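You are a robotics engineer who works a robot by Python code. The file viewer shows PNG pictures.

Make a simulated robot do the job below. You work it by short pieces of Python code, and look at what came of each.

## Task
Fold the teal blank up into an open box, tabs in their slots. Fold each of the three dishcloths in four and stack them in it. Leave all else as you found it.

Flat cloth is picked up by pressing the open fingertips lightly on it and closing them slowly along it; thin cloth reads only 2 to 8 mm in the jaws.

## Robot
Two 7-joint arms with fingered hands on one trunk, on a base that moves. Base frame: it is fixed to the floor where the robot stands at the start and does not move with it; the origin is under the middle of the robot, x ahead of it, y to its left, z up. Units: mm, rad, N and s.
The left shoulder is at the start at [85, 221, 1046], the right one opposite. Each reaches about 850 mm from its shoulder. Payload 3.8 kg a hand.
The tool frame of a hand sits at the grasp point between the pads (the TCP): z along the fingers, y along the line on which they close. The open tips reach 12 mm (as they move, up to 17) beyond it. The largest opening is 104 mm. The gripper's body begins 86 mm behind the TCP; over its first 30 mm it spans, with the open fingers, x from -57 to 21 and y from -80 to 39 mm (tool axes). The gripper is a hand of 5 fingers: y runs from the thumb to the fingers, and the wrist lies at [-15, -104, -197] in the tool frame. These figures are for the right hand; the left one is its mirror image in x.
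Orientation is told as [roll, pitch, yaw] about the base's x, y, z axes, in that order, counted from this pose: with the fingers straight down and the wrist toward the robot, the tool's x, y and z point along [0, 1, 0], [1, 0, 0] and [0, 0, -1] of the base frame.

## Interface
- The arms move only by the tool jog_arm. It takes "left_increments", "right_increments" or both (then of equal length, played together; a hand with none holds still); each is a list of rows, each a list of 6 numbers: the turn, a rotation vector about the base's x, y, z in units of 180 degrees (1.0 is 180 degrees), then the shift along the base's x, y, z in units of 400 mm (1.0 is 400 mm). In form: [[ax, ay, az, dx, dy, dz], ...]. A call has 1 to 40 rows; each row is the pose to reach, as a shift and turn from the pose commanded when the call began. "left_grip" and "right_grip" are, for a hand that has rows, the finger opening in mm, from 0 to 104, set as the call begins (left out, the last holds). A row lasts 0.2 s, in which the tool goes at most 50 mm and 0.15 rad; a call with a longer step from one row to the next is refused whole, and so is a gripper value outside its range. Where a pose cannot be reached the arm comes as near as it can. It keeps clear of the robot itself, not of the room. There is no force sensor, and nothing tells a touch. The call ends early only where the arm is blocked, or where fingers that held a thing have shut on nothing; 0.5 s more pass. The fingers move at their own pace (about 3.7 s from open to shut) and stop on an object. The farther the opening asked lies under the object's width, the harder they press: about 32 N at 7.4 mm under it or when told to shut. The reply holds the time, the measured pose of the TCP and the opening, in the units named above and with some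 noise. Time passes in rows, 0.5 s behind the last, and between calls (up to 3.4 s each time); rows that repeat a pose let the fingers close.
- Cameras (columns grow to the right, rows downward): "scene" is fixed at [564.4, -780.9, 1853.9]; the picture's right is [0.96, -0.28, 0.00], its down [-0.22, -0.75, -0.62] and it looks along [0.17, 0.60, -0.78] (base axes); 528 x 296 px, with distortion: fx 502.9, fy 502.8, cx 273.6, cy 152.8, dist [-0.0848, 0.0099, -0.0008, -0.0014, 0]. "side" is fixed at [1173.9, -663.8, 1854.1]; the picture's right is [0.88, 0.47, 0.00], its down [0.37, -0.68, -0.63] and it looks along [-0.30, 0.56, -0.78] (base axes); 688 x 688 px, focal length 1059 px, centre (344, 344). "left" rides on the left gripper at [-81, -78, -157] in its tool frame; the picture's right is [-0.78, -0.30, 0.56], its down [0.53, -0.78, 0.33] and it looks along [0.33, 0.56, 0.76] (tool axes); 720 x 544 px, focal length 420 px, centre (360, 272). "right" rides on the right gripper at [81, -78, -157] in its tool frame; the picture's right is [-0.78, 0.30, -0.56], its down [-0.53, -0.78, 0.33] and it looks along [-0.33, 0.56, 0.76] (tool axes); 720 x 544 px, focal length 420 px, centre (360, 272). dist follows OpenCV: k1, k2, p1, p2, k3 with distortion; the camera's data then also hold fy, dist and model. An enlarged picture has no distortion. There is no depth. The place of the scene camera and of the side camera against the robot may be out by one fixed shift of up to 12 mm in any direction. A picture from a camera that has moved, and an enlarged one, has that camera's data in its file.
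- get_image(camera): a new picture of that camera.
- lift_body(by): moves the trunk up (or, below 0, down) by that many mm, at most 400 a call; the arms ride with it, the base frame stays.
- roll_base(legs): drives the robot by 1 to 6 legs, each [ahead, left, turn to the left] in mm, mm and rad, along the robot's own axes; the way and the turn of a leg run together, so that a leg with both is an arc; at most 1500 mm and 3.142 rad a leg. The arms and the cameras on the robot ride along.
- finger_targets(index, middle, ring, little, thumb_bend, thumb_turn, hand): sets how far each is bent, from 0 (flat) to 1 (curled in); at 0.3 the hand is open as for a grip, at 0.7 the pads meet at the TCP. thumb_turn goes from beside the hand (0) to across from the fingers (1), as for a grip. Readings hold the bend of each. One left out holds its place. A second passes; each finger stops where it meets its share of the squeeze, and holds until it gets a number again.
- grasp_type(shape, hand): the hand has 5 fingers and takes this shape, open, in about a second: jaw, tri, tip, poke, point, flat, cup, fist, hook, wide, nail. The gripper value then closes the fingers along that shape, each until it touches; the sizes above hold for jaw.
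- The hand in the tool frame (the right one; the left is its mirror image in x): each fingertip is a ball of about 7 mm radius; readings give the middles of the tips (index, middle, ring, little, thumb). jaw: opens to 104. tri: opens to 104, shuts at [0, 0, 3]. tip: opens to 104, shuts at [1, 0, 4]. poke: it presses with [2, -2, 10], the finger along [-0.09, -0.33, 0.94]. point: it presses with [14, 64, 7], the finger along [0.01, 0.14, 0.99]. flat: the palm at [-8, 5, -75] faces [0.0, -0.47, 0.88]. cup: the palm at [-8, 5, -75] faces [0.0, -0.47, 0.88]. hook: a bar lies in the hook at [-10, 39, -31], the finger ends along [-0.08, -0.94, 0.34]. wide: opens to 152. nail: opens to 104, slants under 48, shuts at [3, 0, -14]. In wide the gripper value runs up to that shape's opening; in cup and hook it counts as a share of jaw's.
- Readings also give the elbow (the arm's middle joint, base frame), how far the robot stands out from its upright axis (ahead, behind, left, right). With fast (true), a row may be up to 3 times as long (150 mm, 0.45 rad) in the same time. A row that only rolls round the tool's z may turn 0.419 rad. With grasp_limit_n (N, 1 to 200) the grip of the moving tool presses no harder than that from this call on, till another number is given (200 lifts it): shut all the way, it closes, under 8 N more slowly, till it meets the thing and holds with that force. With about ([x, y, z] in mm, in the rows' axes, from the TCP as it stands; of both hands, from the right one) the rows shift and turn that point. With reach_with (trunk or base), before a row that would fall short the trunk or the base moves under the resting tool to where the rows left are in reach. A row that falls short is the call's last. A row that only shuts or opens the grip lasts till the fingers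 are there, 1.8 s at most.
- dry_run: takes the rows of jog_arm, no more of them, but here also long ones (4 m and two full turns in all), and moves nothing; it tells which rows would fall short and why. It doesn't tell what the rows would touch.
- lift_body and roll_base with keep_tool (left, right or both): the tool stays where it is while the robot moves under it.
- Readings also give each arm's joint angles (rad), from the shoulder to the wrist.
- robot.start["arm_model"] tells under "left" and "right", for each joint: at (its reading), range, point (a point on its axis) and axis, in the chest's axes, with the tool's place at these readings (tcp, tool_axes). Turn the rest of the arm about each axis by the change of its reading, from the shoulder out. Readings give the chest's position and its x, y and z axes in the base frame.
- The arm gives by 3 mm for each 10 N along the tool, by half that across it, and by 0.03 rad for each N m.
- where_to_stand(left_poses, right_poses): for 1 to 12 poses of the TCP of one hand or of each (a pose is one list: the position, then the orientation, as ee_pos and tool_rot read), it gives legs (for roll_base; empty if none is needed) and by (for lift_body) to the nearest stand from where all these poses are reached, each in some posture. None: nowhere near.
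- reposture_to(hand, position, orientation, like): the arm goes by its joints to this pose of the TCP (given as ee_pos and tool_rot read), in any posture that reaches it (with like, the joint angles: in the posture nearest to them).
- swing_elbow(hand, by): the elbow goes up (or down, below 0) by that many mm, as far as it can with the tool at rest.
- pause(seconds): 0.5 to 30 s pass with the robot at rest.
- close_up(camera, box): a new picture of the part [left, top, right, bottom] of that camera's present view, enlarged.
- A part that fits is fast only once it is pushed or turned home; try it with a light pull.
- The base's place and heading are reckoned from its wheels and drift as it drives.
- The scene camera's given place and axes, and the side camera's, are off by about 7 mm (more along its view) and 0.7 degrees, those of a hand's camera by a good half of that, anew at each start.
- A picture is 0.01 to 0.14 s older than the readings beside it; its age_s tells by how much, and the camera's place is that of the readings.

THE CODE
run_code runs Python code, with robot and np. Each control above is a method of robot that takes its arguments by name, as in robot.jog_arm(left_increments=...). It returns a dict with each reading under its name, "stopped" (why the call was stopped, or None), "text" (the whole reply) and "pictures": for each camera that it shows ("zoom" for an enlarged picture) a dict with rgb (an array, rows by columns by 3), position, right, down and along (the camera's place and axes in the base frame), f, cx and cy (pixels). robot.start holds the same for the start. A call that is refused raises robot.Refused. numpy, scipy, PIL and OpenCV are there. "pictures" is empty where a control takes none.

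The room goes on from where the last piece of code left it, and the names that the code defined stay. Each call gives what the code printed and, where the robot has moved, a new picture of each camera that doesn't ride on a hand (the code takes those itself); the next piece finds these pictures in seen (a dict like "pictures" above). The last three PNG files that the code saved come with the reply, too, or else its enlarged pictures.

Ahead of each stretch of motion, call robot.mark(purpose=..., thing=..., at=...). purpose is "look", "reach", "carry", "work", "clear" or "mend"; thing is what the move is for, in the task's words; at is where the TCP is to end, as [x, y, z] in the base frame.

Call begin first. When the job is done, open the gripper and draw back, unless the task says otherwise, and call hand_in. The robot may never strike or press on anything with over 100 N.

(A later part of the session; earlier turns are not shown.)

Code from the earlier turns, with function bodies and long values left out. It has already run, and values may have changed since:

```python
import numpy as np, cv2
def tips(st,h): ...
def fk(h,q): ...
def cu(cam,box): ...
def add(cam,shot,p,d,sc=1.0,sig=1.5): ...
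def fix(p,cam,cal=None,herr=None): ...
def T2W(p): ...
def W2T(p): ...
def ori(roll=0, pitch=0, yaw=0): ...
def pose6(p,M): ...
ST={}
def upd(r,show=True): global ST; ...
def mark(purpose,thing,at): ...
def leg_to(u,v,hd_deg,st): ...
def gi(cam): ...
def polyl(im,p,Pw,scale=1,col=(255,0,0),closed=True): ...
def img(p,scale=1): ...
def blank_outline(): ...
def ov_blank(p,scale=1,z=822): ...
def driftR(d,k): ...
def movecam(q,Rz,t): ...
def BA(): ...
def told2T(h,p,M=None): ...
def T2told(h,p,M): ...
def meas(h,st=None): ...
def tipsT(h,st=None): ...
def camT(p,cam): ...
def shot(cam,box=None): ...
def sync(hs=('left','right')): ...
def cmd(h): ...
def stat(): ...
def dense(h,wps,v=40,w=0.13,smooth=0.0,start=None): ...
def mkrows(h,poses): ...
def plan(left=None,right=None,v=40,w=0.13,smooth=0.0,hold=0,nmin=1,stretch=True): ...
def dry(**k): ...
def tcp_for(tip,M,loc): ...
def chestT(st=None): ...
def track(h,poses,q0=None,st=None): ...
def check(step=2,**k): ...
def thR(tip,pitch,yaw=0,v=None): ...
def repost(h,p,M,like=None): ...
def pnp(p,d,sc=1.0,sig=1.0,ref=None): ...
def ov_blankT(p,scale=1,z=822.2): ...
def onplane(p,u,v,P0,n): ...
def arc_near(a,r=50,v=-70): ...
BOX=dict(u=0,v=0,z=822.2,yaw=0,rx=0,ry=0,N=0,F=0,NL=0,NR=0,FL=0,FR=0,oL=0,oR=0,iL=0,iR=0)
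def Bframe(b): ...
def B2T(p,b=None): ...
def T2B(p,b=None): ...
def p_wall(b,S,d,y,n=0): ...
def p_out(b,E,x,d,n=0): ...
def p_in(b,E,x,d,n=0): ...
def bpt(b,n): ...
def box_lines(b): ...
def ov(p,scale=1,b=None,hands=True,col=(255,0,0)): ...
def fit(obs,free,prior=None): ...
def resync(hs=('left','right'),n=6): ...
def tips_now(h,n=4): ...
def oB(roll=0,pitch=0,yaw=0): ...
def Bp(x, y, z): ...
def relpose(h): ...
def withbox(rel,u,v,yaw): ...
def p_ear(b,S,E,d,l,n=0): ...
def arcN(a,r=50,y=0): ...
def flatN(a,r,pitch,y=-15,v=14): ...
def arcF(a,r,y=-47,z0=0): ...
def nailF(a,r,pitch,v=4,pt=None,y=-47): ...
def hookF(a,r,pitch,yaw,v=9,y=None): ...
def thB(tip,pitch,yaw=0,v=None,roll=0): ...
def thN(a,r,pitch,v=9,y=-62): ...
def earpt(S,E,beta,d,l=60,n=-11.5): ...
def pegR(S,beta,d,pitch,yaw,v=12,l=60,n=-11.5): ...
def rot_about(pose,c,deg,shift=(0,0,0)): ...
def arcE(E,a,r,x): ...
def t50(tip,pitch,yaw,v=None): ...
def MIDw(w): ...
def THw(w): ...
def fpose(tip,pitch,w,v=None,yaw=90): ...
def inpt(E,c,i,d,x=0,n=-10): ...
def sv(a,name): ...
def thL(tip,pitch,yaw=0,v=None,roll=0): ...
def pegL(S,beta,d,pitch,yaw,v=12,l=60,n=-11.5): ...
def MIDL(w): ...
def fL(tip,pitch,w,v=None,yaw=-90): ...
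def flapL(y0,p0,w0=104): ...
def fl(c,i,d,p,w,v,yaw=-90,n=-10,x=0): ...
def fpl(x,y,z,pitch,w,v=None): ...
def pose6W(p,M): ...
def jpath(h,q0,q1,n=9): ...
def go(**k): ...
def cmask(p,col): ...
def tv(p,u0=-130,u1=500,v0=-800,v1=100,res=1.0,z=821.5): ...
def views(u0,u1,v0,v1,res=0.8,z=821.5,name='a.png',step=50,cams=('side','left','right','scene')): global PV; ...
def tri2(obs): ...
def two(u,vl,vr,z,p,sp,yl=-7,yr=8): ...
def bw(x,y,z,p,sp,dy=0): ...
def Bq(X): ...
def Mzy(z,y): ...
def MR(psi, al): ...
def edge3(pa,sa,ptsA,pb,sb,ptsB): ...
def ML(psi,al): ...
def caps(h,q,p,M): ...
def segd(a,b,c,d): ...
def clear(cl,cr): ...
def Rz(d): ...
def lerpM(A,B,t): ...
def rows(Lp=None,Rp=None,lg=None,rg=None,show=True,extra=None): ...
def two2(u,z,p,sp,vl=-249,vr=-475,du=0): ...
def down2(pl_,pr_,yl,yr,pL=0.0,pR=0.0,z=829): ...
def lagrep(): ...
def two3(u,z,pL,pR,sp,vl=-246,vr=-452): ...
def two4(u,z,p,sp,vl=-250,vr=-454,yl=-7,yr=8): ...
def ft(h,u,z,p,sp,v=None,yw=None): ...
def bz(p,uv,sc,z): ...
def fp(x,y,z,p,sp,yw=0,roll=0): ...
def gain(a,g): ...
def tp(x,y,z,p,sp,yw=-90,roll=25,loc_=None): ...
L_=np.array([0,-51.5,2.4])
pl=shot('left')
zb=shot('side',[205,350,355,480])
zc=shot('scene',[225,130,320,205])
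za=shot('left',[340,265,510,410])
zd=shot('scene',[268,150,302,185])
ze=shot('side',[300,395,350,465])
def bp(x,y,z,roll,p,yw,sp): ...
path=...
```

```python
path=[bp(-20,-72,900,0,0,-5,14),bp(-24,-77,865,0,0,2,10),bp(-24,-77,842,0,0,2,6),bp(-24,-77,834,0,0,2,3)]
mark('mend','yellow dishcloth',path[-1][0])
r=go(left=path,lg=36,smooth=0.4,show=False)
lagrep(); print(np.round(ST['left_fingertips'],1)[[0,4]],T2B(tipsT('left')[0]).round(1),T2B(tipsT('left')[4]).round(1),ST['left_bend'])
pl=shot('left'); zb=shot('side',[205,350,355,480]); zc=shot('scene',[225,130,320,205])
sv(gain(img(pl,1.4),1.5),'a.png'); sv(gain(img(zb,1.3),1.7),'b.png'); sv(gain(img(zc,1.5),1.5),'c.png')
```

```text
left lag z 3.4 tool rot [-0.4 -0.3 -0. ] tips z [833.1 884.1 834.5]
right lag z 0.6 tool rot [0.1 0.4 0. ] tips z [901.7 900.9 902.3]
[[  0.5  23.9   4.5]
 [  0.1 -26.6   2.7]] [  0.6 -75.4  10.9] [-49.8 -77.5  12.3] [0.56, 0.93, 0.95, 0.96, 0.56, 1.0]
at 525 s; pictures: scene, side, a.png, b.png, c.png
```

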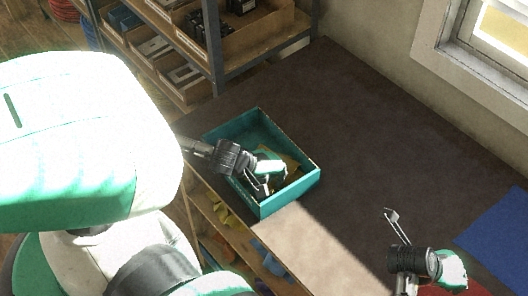

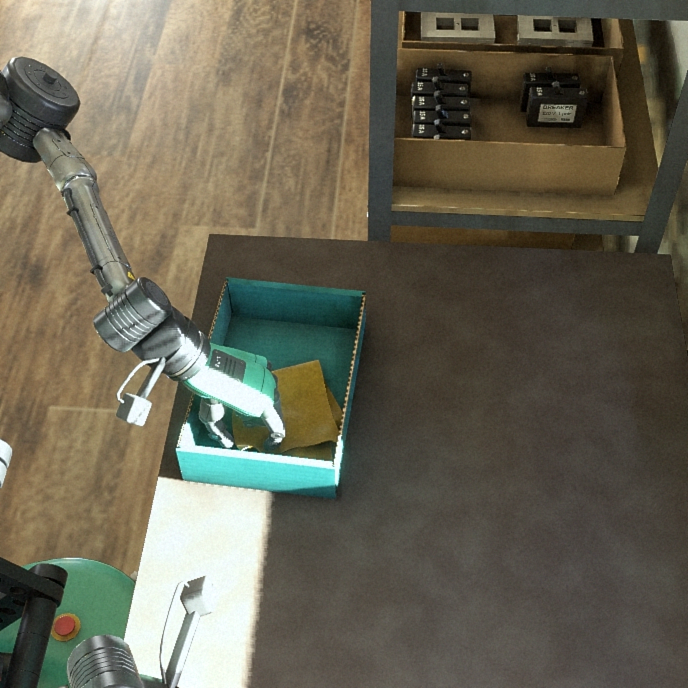

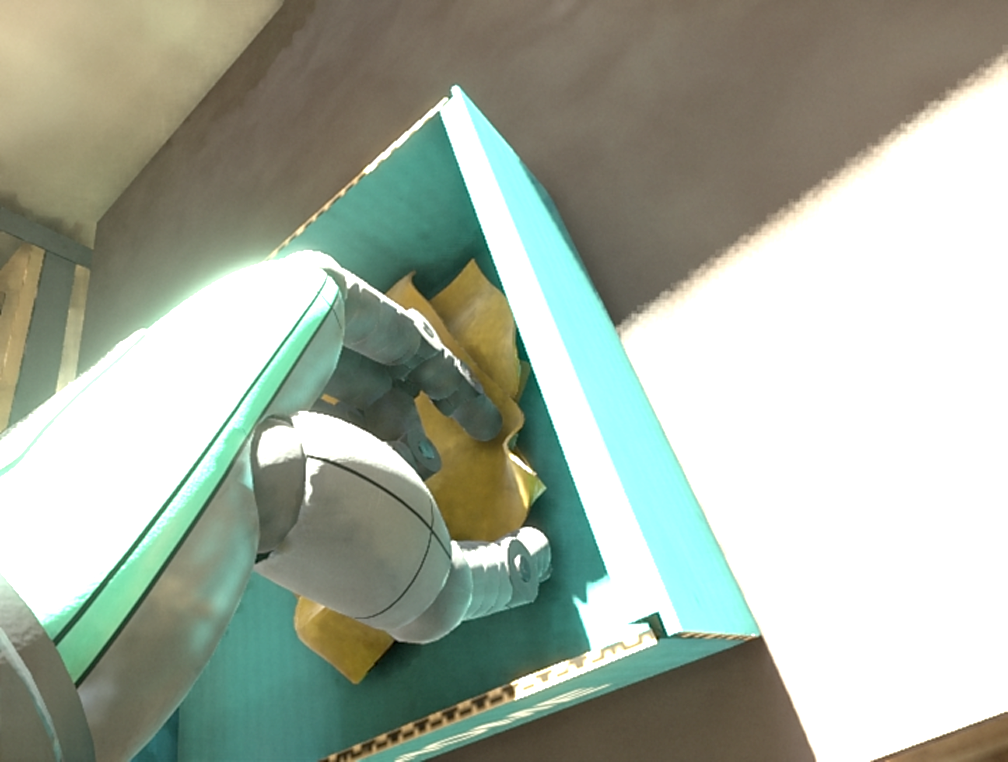

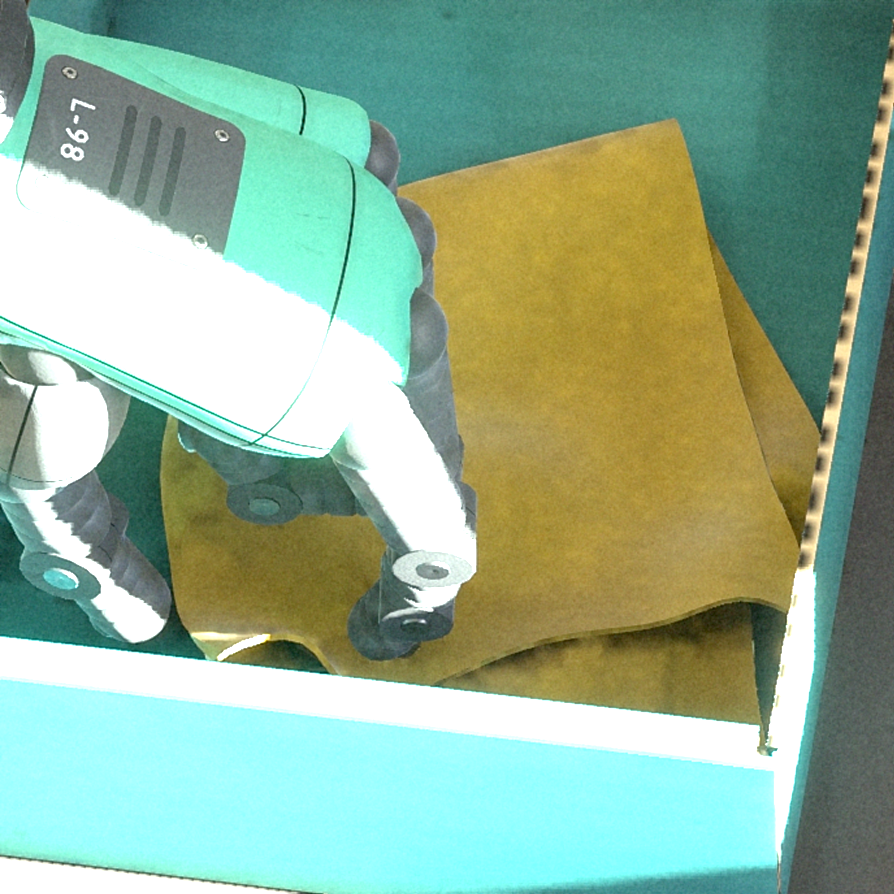

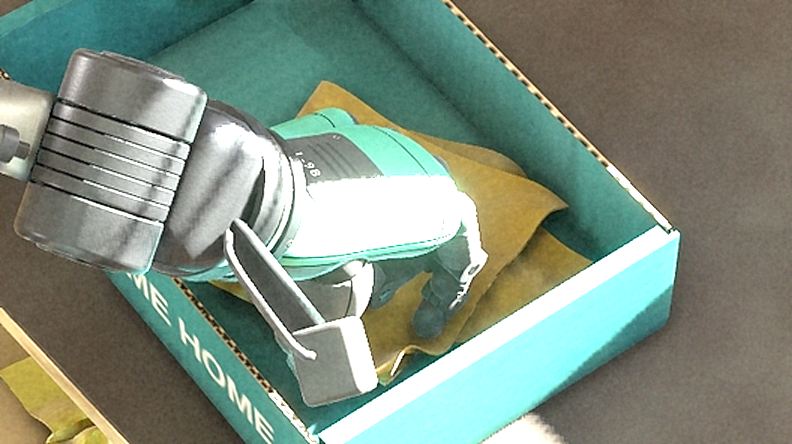

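```python
P0=bp(-24,-77,835,0,-2,2,3)
try:
    r=rows(Lp=[P0[:2]]*3,lg=0,show=False)
except Exception as e: print(e)
lagrep(); print(ST['left_bend'],ST['left_width'],np.round(ST['left_fingertips'],1)[[0,4]])
pl=shot('left'); zb=shot('side',[205,350,355,480]); zc=shot('scene',[225,130,320,205])
sv(gain(img(pl,1.4),1.5),'a.png'); sv(gain(img(zb,1.3),1.7),'b.png'); sv(gain(img(zc,1.5),1.5),'c.png')
```

```text
left lag z 1.4 tool rot [ 0.1 -0.1 -0.1] tips z [831.9 883.  832.4]
right lag z 0.6 tool rot [0.1 0.4 0. ] tips z [901.7 900.9 902.3]
[0.64, 0.93, 0.95, 0.96, 0.65, 1.0] 9.5 [[ -1.1  10.7   4.9]
 [ -0.3 -14.8   3.5]]
at 526 s; pictures: scene, side, a.png, b.png, c.png
```

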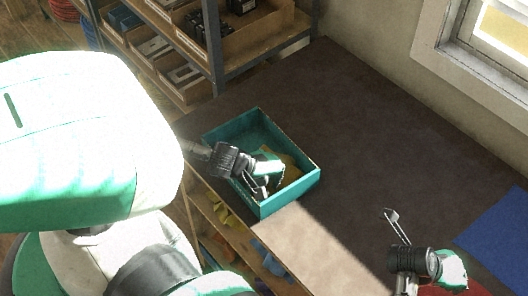

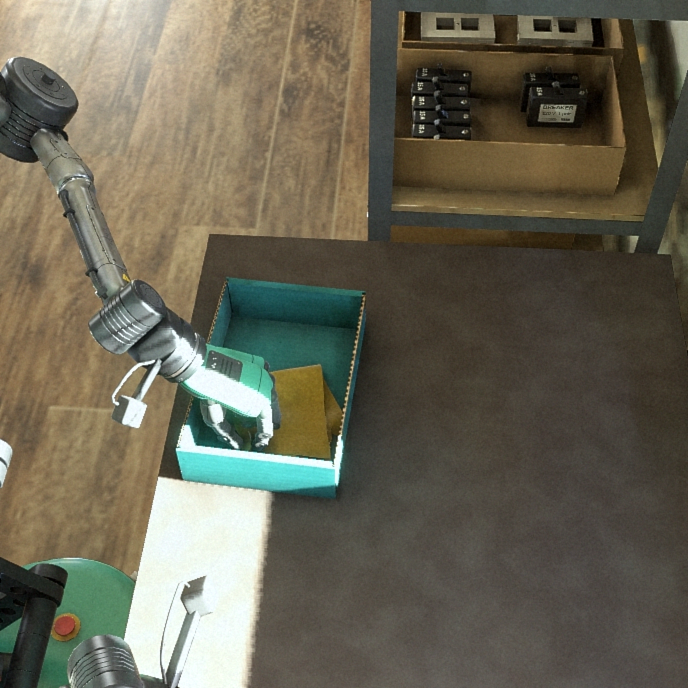

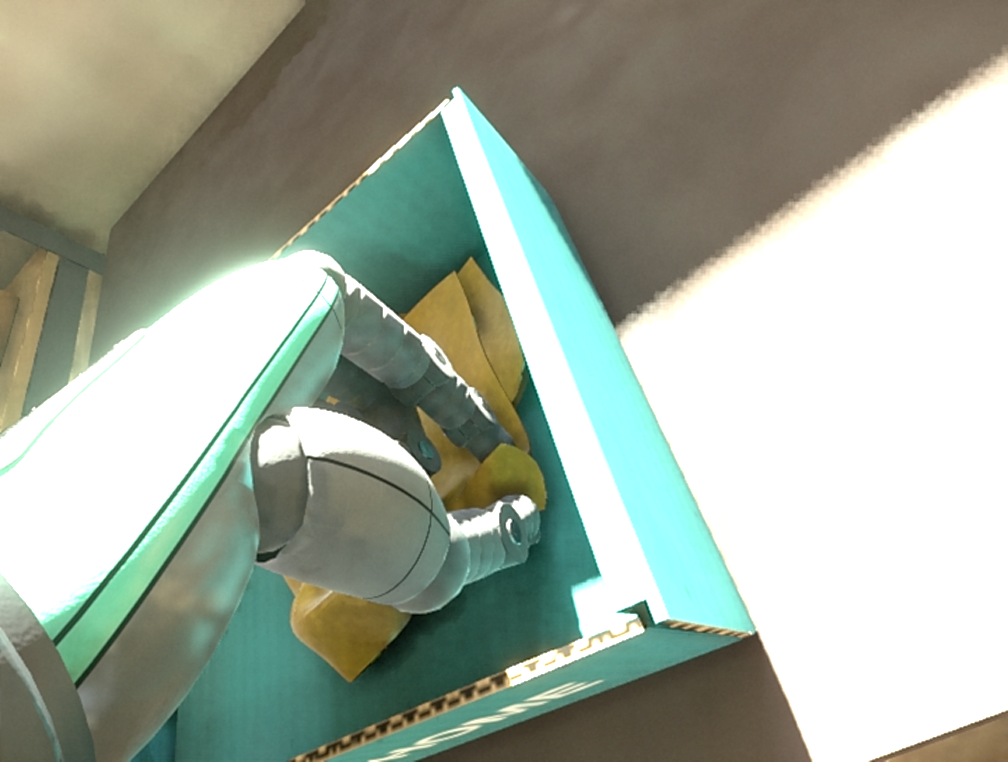

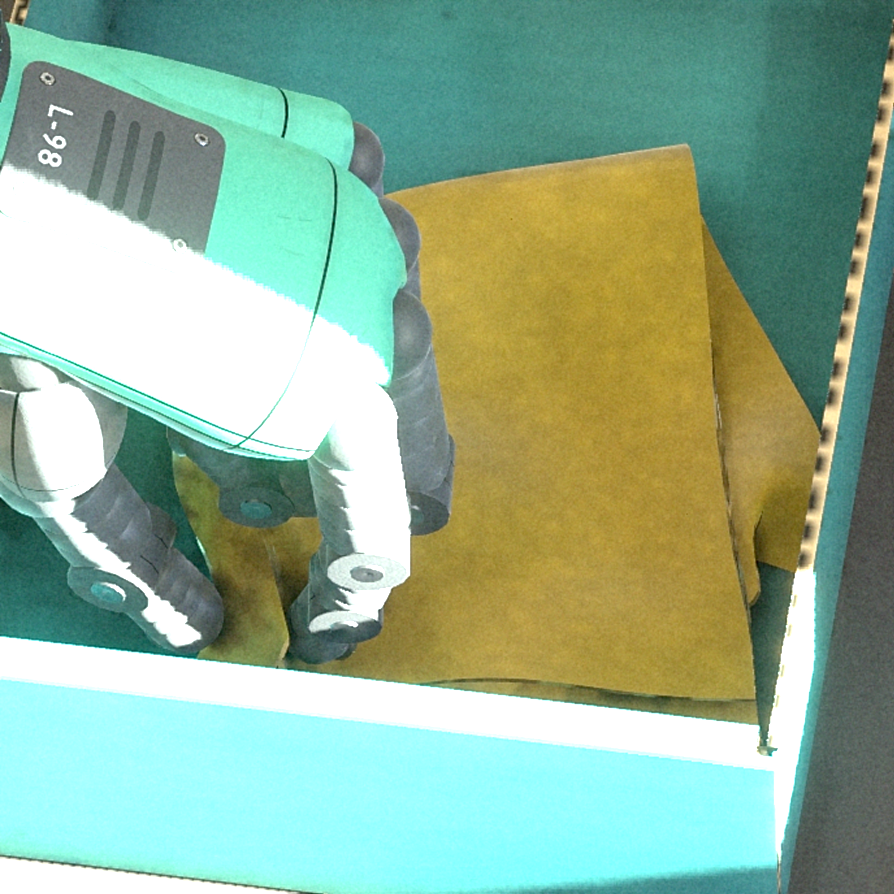

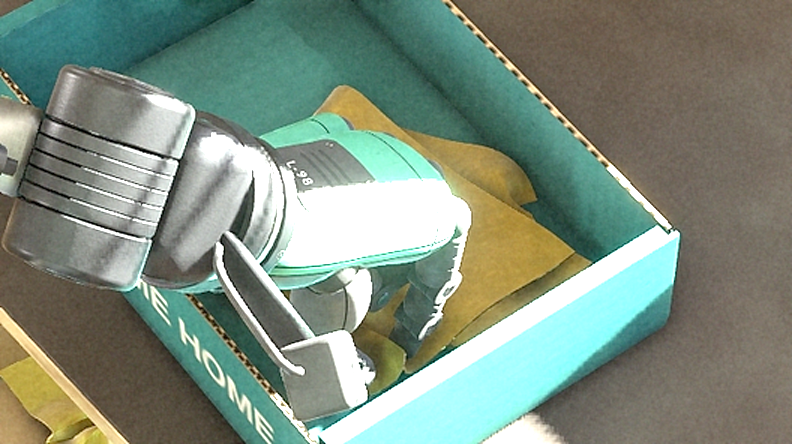

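```python
try:
    r=rows(Lp=[P0[:2]]*2,lg=0,show=False)
except Exception as e: print(e)
print(ST['left_bend'],ST['left_width'],np.round(ST['left_fingertips'],1)[[0,4]])
path=[bp(-22,-72,870,0,-2,2,9),bp(-10,-55,950,0,-5,2,16),([25,-85,1060],ori(0,-12,-3),22),([70,-120,1175],ori(0,-22,-5),24),([140,-260,1180],ori(0,-30,-10),24)]
check(step=5,left=path,smooth=0.8)
mark('mend','yellow dishcloth',path[-1][0])
r=go(left=path,smooth=0.8)
pl=shot('left'); pr=shot('right'); sv(np.hstack([img(pl),img(pr)]),'a.png')
```

```text
[0.68, 0.98, 1.0, 1.0, 0.7, 1.0] 0.0 [[-2.1  5.5  3.2]
 [ 0.  -8.6  3.9]]
left
  0 [ -24. -108.  844.] [0.57, 0.87, -1.12, 2.11, 0.21, -1.22, 1.18] err 0.0 elb [-306.  191. 1069.] d 359
  5 [-18. -98. 899.] [0.64, 0.93, -1.05, 2.22, 0.32, -1.3, 1.14] err 0.0 elb [-301.  203. 1090.] d 331
  10 [  1. -87. 983.] [0.75, 0.98, -0.94, 2.31, 0.47, -1.39, 1.09] err 0.0 elb [-290.  214. 1116.] d 307
  15 [  35.  -93. 1086.] [0.94, 0.92, -0.83, 2.3, 0.59, -1.48, 1.0] err 0.0 elb [-258.  205. 1137.] d 310
  20 [  78. -135. 1175.] [1.15, 0.72, -0.84, 2.16, 0.56, -1.54, 0.93] err 0.0 elb [-203.  162. 1156.] d 345
  25 [ 130. -239. 1179.] [1.24, 0.42, -1.0, 1.89, 0.34, -1.42, 0.96] err 0.0 elb [-157.   82. 1156.] d 412
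  26 [ 140. -260. 1180.] [1.26, 0.36, -1.02, 1.83, 0.31, -1.39, 0.96] err 0.0 elb [-150.   66. 1158.] d 427
left T [ 140.  -260.5 1181.4] [  0.2 -30.  -10.3] lag [-0.  -0.5  1.4] [ 0.2 -0.1 -0.2] w 0.0 tip [0.68, 1.0, 1.0, 1.0, 0.7, 1.0] q [1.26, 0.36, -1.03, 1.83, 0.31, -1.4, 0.96] elb [-147.   58. 1159.]
right T [  45.  -524.7  905.5] [  0.4   0.1 -20. ] lag [0.  0.3 0.5] [ 0.4 -0.  -0. ] w 40.2 wide [0.54, 0.55, 0.54, 0.54, 0.55, 1.0] q [0.31, 0.86, -0.42, 1.99, 0.39, -1.39, 0.95] elb [-333. -677. 1057.]
t 533.8 base T [-438.7 -242.1] 0.4 chest [-453.6 -244.5 1245.6] bow 3.0 [-317.0, 139.0]
at 534 s; pictures: scene, side, a.png
```

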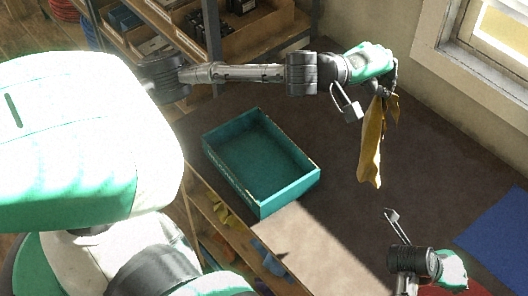

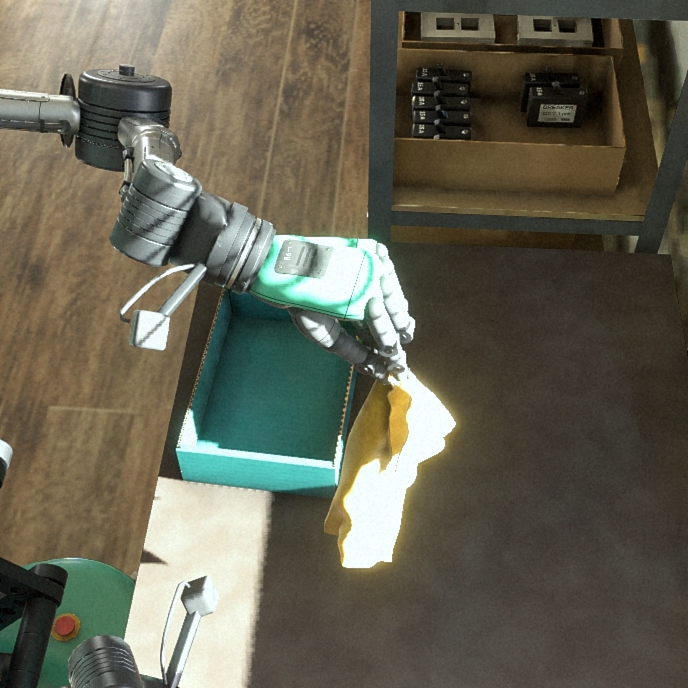

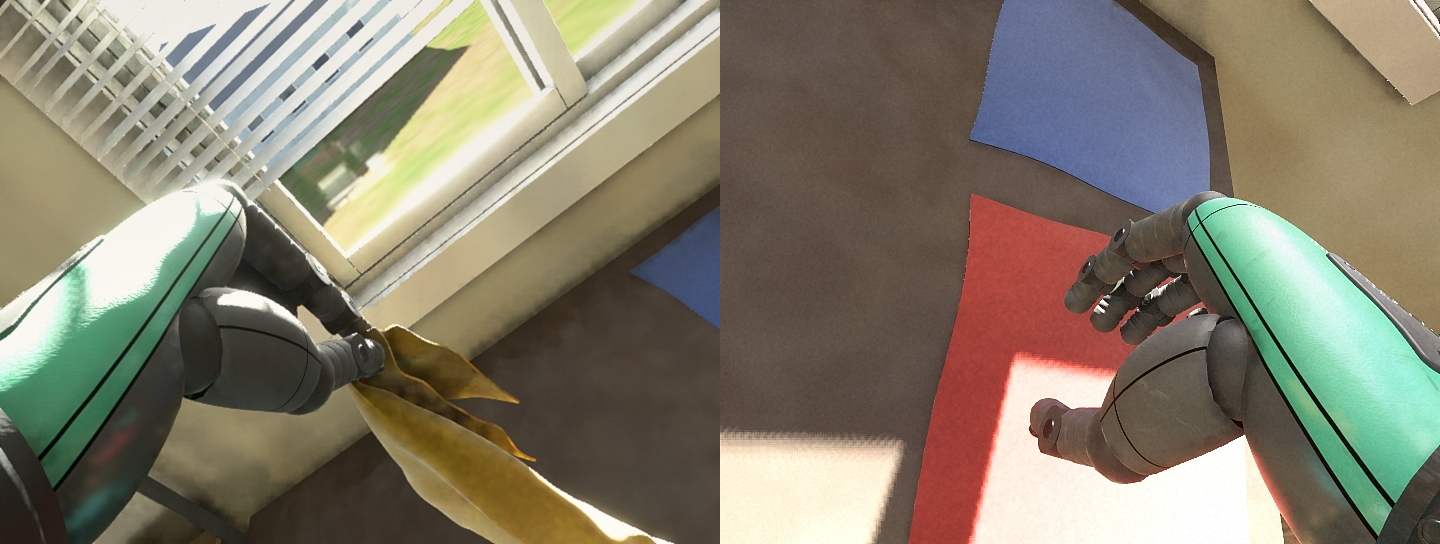

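```python
za=shot('left',[330,290,720,544]); zb=shot('side',[290,350,490,590]); zc=shot('scene',[320,80,440,200])
sv(img(za,1.4),'a.png'); sv(img(zb,1.3),'b.png'); sv(img(zc,2),'c.png')
```

```text
at 537 s; pictures: a.png, b.png, c.png
```

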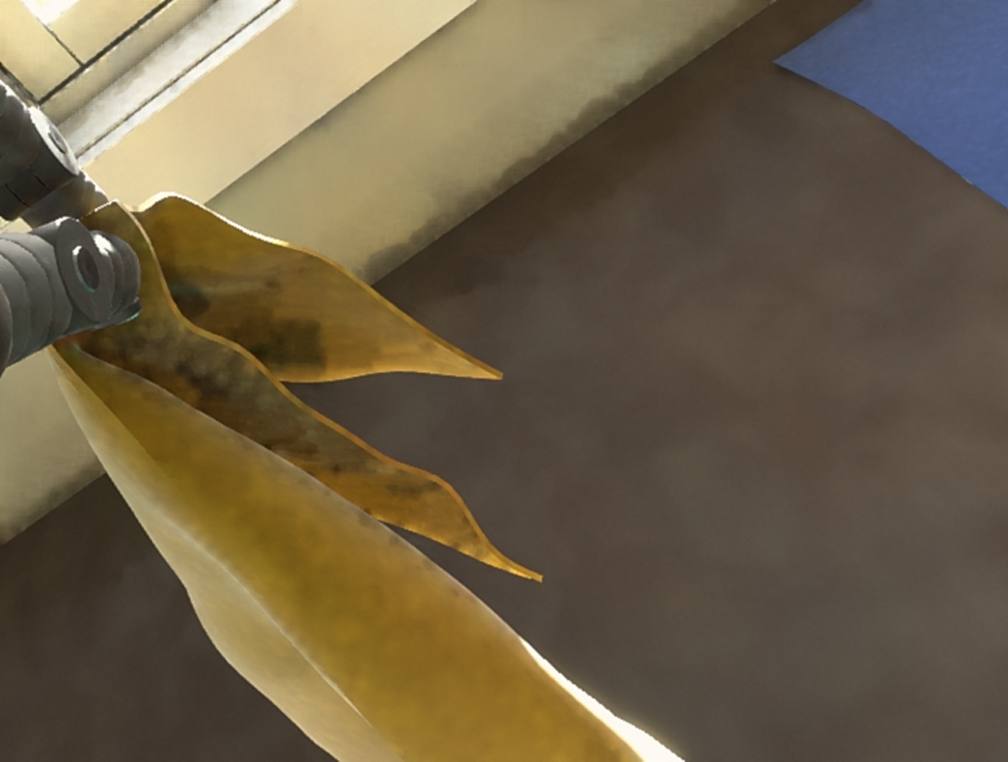

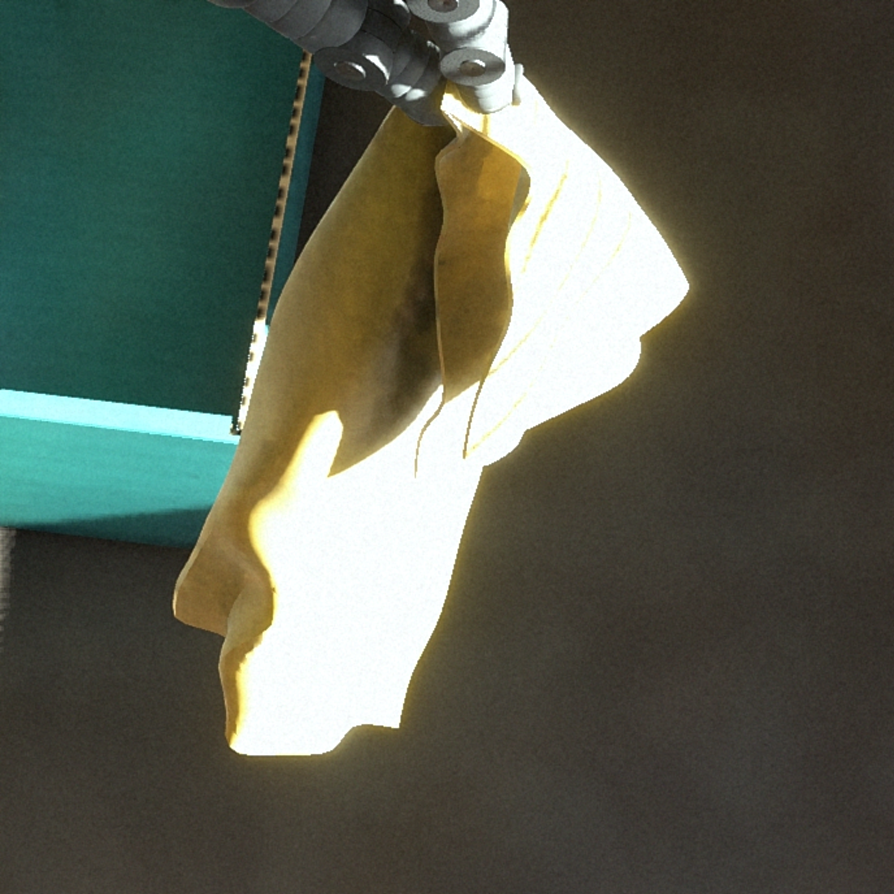

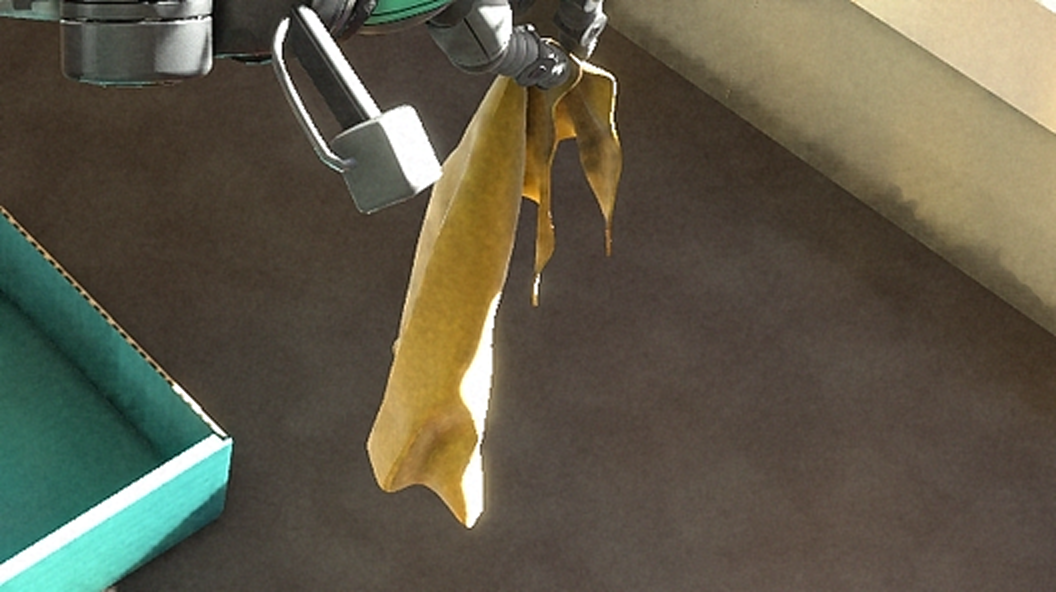

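```python
A_=tri2([(za,(501,378),1.4),(zb,(464,458),1.3),(zc,(608,255),2)]); C_=tri2([(za,(541,579),1.4),(zb,(416,478),1.3),(zc,(535,304),2)])
print('A',A_,'C',C_)
print('A',tri2([(za,(501,378),1.4),(zb,(464,458),1.3)]),'C',tri2([(za,(541,579),1.4),(zb,(416,478),1.3)]))
def curve3(p1,c1,s1,p2,c2,s2,n=6):
    c1=np.array(c1,float); c2=np.array(c2,float)
    d2=np.vstack([np.linspace(c2[i],c2[i+1],30) for i in range(len(c2)-1)])
    for a in c1:
        best=min(((tri2([(p1,a,s1),(p2,b,s2)])) for b in d2),key=lambda t:sum(t[1])); print('  ',a,best)
print('A free edge'); curve3(za,[(450,345),(380,295),(290,245),(165,195)],1.4,zb,[(464,458),(470,420),(490,365),(510,320),(508,250),(528,190),(520,160),(480,135)],1.3)
print('A other edge'); curve3(za,[(450,374),(400,372),(285,382)],1.4,zb,[(464,458),(495,425),(527,392),(580,350)],1.3)
print('C free edge'); curve3(za,[(490,540),(445,485),(380,452),(290,392),(190,325)],1.4,zb,[(416,478),(420,440),(443,400),(437,300),(442,220),(437,160),(460,135)],1.3)
print('C other edge'); curve3(za,[(480,558),(400,527)],1.4,zc,[(535,304),(536,250),(540,205),(525,190)],2)
print('bottom',tri2([(zb,(235,752),1.3),(zc,(470,527),2)]))
```

```text
A (array([ 145.3, -301.1, 1091.5]), [1.1, 0.3, 0.8]) C (array([ 134.1, -281. , 1050.1]), [1.2, 0.3, 1.1])
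A (array([ 145.2, -301. , 1090.8]), [0.7, 0.7]) C (array([ 134. , -280.9, 1048.9]), [0.6, 0.6])
A free edge
   [450. 345.] (array([ 146.6, -297.9, 1103.8]), [0.0, 0.0])
   [380. 295.] (array([ 150.7, -293.5, 1120.8]), [0.0, 0.0])
   [290. 245.] (array([ 153.5, -286.3, 1141.4]), [0.1, 0.1])
   [165. 195.] (array([ 155.5, -274.7, 1166.2]), [0.0, 0.0])
A other edge
   [450. 374.] (array([ 151.3, -293.5, 1092.5]), [0.0, 0.0])
   [400. 372.] (array([ 158.3, -284.8, 1093.7]), [0.0, 0.0])
   [285. 382.] (array([ 172.6, -264.6, 1092.5]), [5.1, 5.1])
C free edge
   [490. 540.] (array([ 135.4, -278.8, 1064.9]), [0.1, 0.1])
   [445. 485.] (array([ 139.7, -278.9, 1080.2]), [0.0, 0.0])
   [380. 452.] (array([ 138.7, -274.2, 1098.9]), [0.2, 0.2])
   [290. 392.] (array([ 138. , -269.8, 1125.5]), [0.1, 0.1])
   [190. 325.] (array([ 137. , -265.7, 1152.6]), [0.1, 0.1])
C other edge
   [480. 558.] (array([ 145.1, -272. , 1048.6]), [0.1, 0.1])
   [400. 527.] (array([ 156.6, -260.6, 1056.5]), [0.0, 0.0])
bottom (array([  90.9, -303.8,  951.9]), [0.2, 0.2])
at 537 s; pictures: none, as the robot has not moved
```

```python
G=np.array([143,-270.5,1061.]); Mg=ori(90,0,-20); zt=Mg[:,2]
path=[([70,-490,960],ori(25,0,-20),30),([100,-410,1040],ori(70,0,-20),26),(G-49*zt,Mg,16)]
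check(step=4,right=path,smooth=0.8)
mark('mend','yellow dishcloth',G-4*zt)
r=robot.grasp_type(shape='tip',hand='right'); upd(r,False)
r=go(right=path,rg=26,smooth=0.8)
za=shot('left',[330,290,720,544]); zr=shot('right'); zb=shot('side',[290,380,490,620]); zc=shot('scene',[320,80,450,200])
sv(img(zr,1.4),'a.png'); sv(img(za,1.4),'b.png'); sv(img(zc,2),'c.png')
```

```text
right
  0 [  52. -515.  921.] [0.27, 0.86, -0.35, 2.01, 0.46, -1.32, 0.97] err 0.0 elb [-343. -673. 1056.] d 383
  4 [  78. -470.  980.] [0.16, 0.79, -0.11, 2.02, 0.76, -1.04, 1.0] err 0.0 elb [-362. -663. 1039.] d 381
  8 [  97. -418. 1032.] [0.1, 0.61, -0.03, 1.98, 1.02, -0.75, 0.95] err 0.0 elb [-373. -625. 1005.] d 391
  12 [ 114. -361. 1051.] [0.14, 0.43, -0.11, 1.91, 1.07, -0.57, 0.91] err 0.0 elb [-362. -578.  981.] d 407
  15 [ 126. -317. 1061.] [0.18, 0.32, -0.19, 1.84, 1.13, -0.43, 0.84] err 0.0 elb [-350. -544.  970.] d 425
left T [ 140.2 -258.9 1180.7] [ -0.  -30.2 -10.2] lag [0.2 1.1 0.7] [-0.  -0.2 -0.2] w 0.0 tip [0.68, 1.0, 1.0, 1.0, 0.7, 1.0] q [1.26, 0.36, -1.03, 1.83, 0.3, -1.39, 0.96] elb [-147.   59. 1158.]
right T [ 126.4 -316.  1061.1] [ 90.1  -0.2 -20. ] lag [0.2 0.6 0.1] [ 0.1 -0.2  0. ] w 27.0 tip [0.6, 0.93, 0.95, 0.96, 0.6, 1.0] q [0.19, 0.33, -0.2, 1.83, 1.14, -0.42, 0.84] elb [-344. -553.  973.]
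t 541.9 base T [-438.6 -242. ] 0.4 chest [-453.7 -243.8 1246.3] bow 3.0 [-317.0, 139.0]
at 542 s; pictures: scene, side, a.png, b.png, c.png
```

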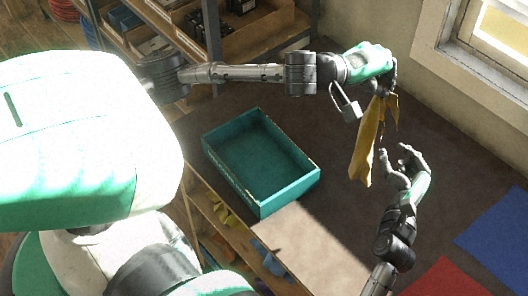

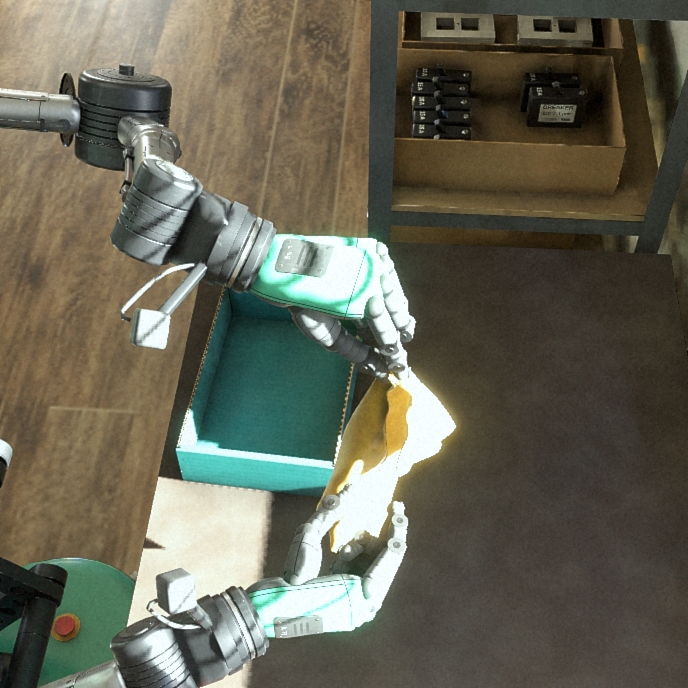

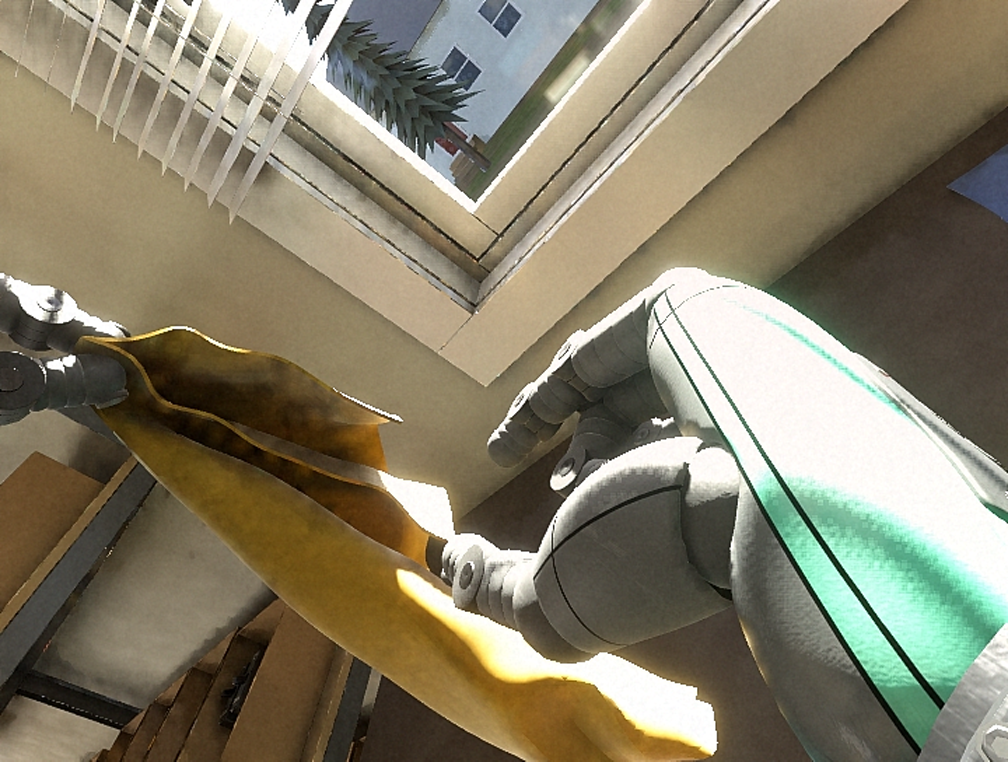

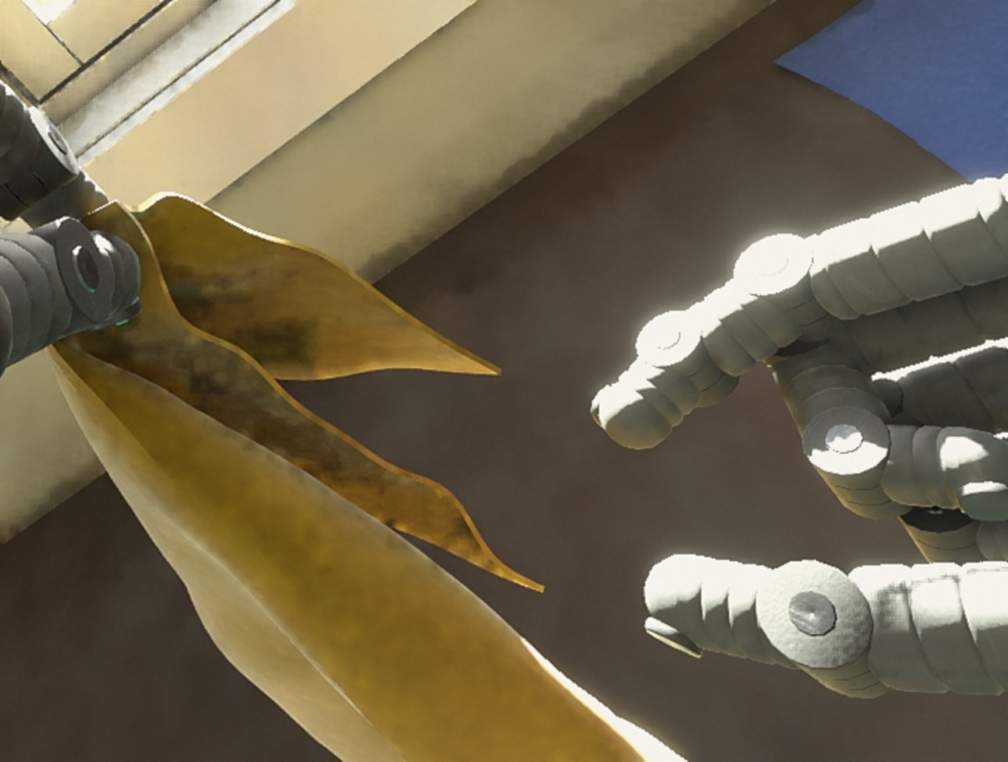

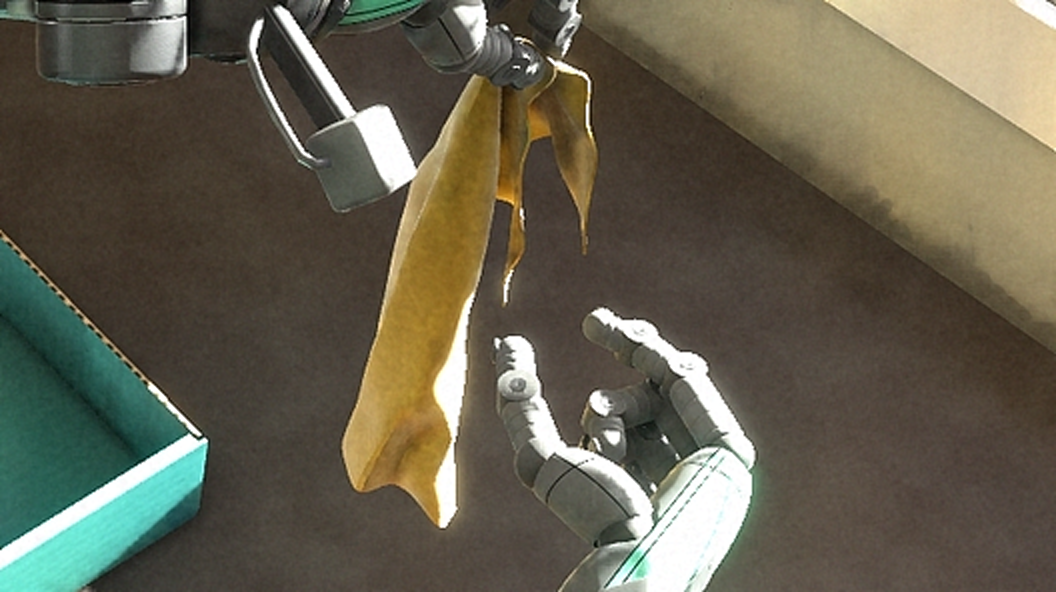

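```python
print('C',tri2([(za,(543,589),1.4),(zc,(505,304),2),(zr,(447,490),1.4)]))
print('idx',tri2([(za,(632,415),1.4),(zc,(600,326),2),(zr,(510,445),1.4)]),tipsT('right')[0].round(1))
print('thumb',tri2([(za,(682,592),1.4),(zc,(515,356),2),(zr,(465,562),1.4)]),tipsT('right')[4].round(1))
print('body shadow tip',tri2([(za,(520,640),1.4),(zr,(397,570),1.4)]))
print('C other edge');curve3(zr,[(452,515),(452,535)],1.4,za,[(543,589),(480,562),(400,528)],1.4)
sv(img(zb,1.3),'a.png')
```

```text
C (array([ 130.8, -285.4, 1060.9]), [7.2, 4.9, 12.1])
idx (array([ 147.5, -317.2, 1059.1]), [1.0, 0.7, 0.8]) [ 145.9 -318.4 1061.5]
thumb (array([ 108.4, -304. , 1060.7]), [0.9, 0.8, 1.0]) [ 107.6 -306.1 1060.6]
body shadow tip (array([ 113.3, -274.7, 1068.3]), [0.7, 0.7])
C other edge
   [452. 515.] (array([ 155.8, -263.9, 1046.7]), [0.0, 0.0])
   [452. 535.] (array([ 137.2, -275.6, 1051.3]), [0.0, 0.0])
at 542 s; pictures: a.png
```

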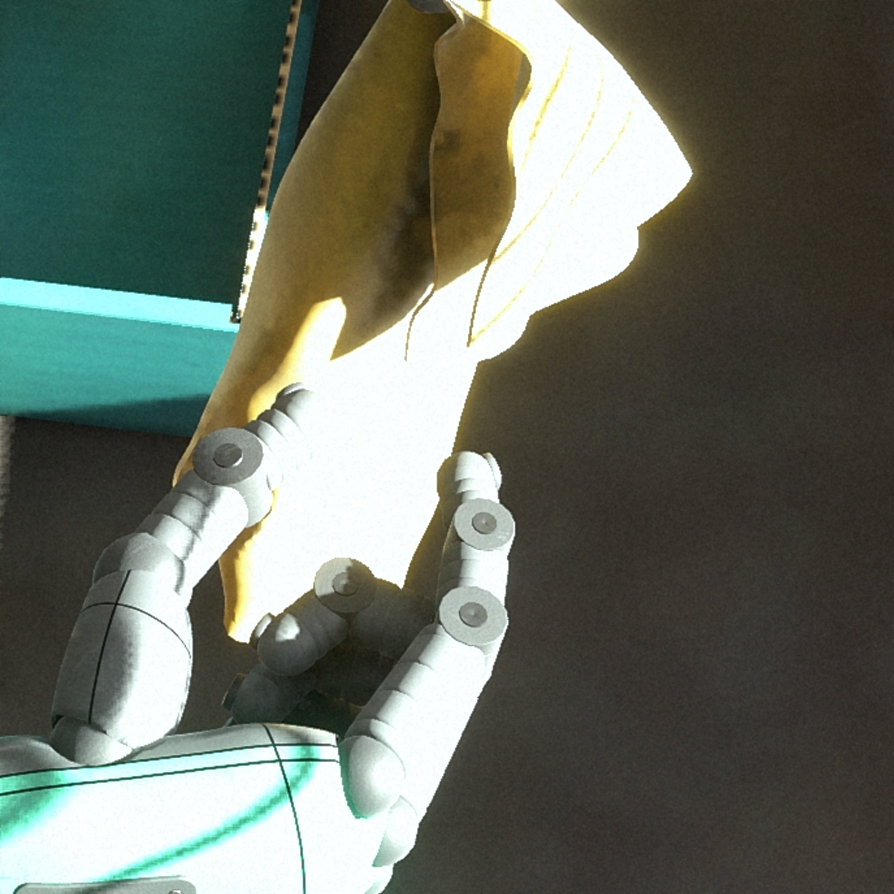

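```python
r=go(right=[([136.5,-298,1061.5],Mg,9),([145,-274.5,1061.5],Mg,7)],smooth=0.3,show=False)
za=shot('left',[330,290,720,544]); zr=shot('right',[200,220,480,460]); zc=shot('scene',[320,80,450,200])
sv(img(zr,1.4),'a.png'); sv(img(za,1.4),'b.png'); sv(img(zc,2),'c.png')
```

```text
at 544 s; pictures: scene, side, a.png, b.png, c.png
```

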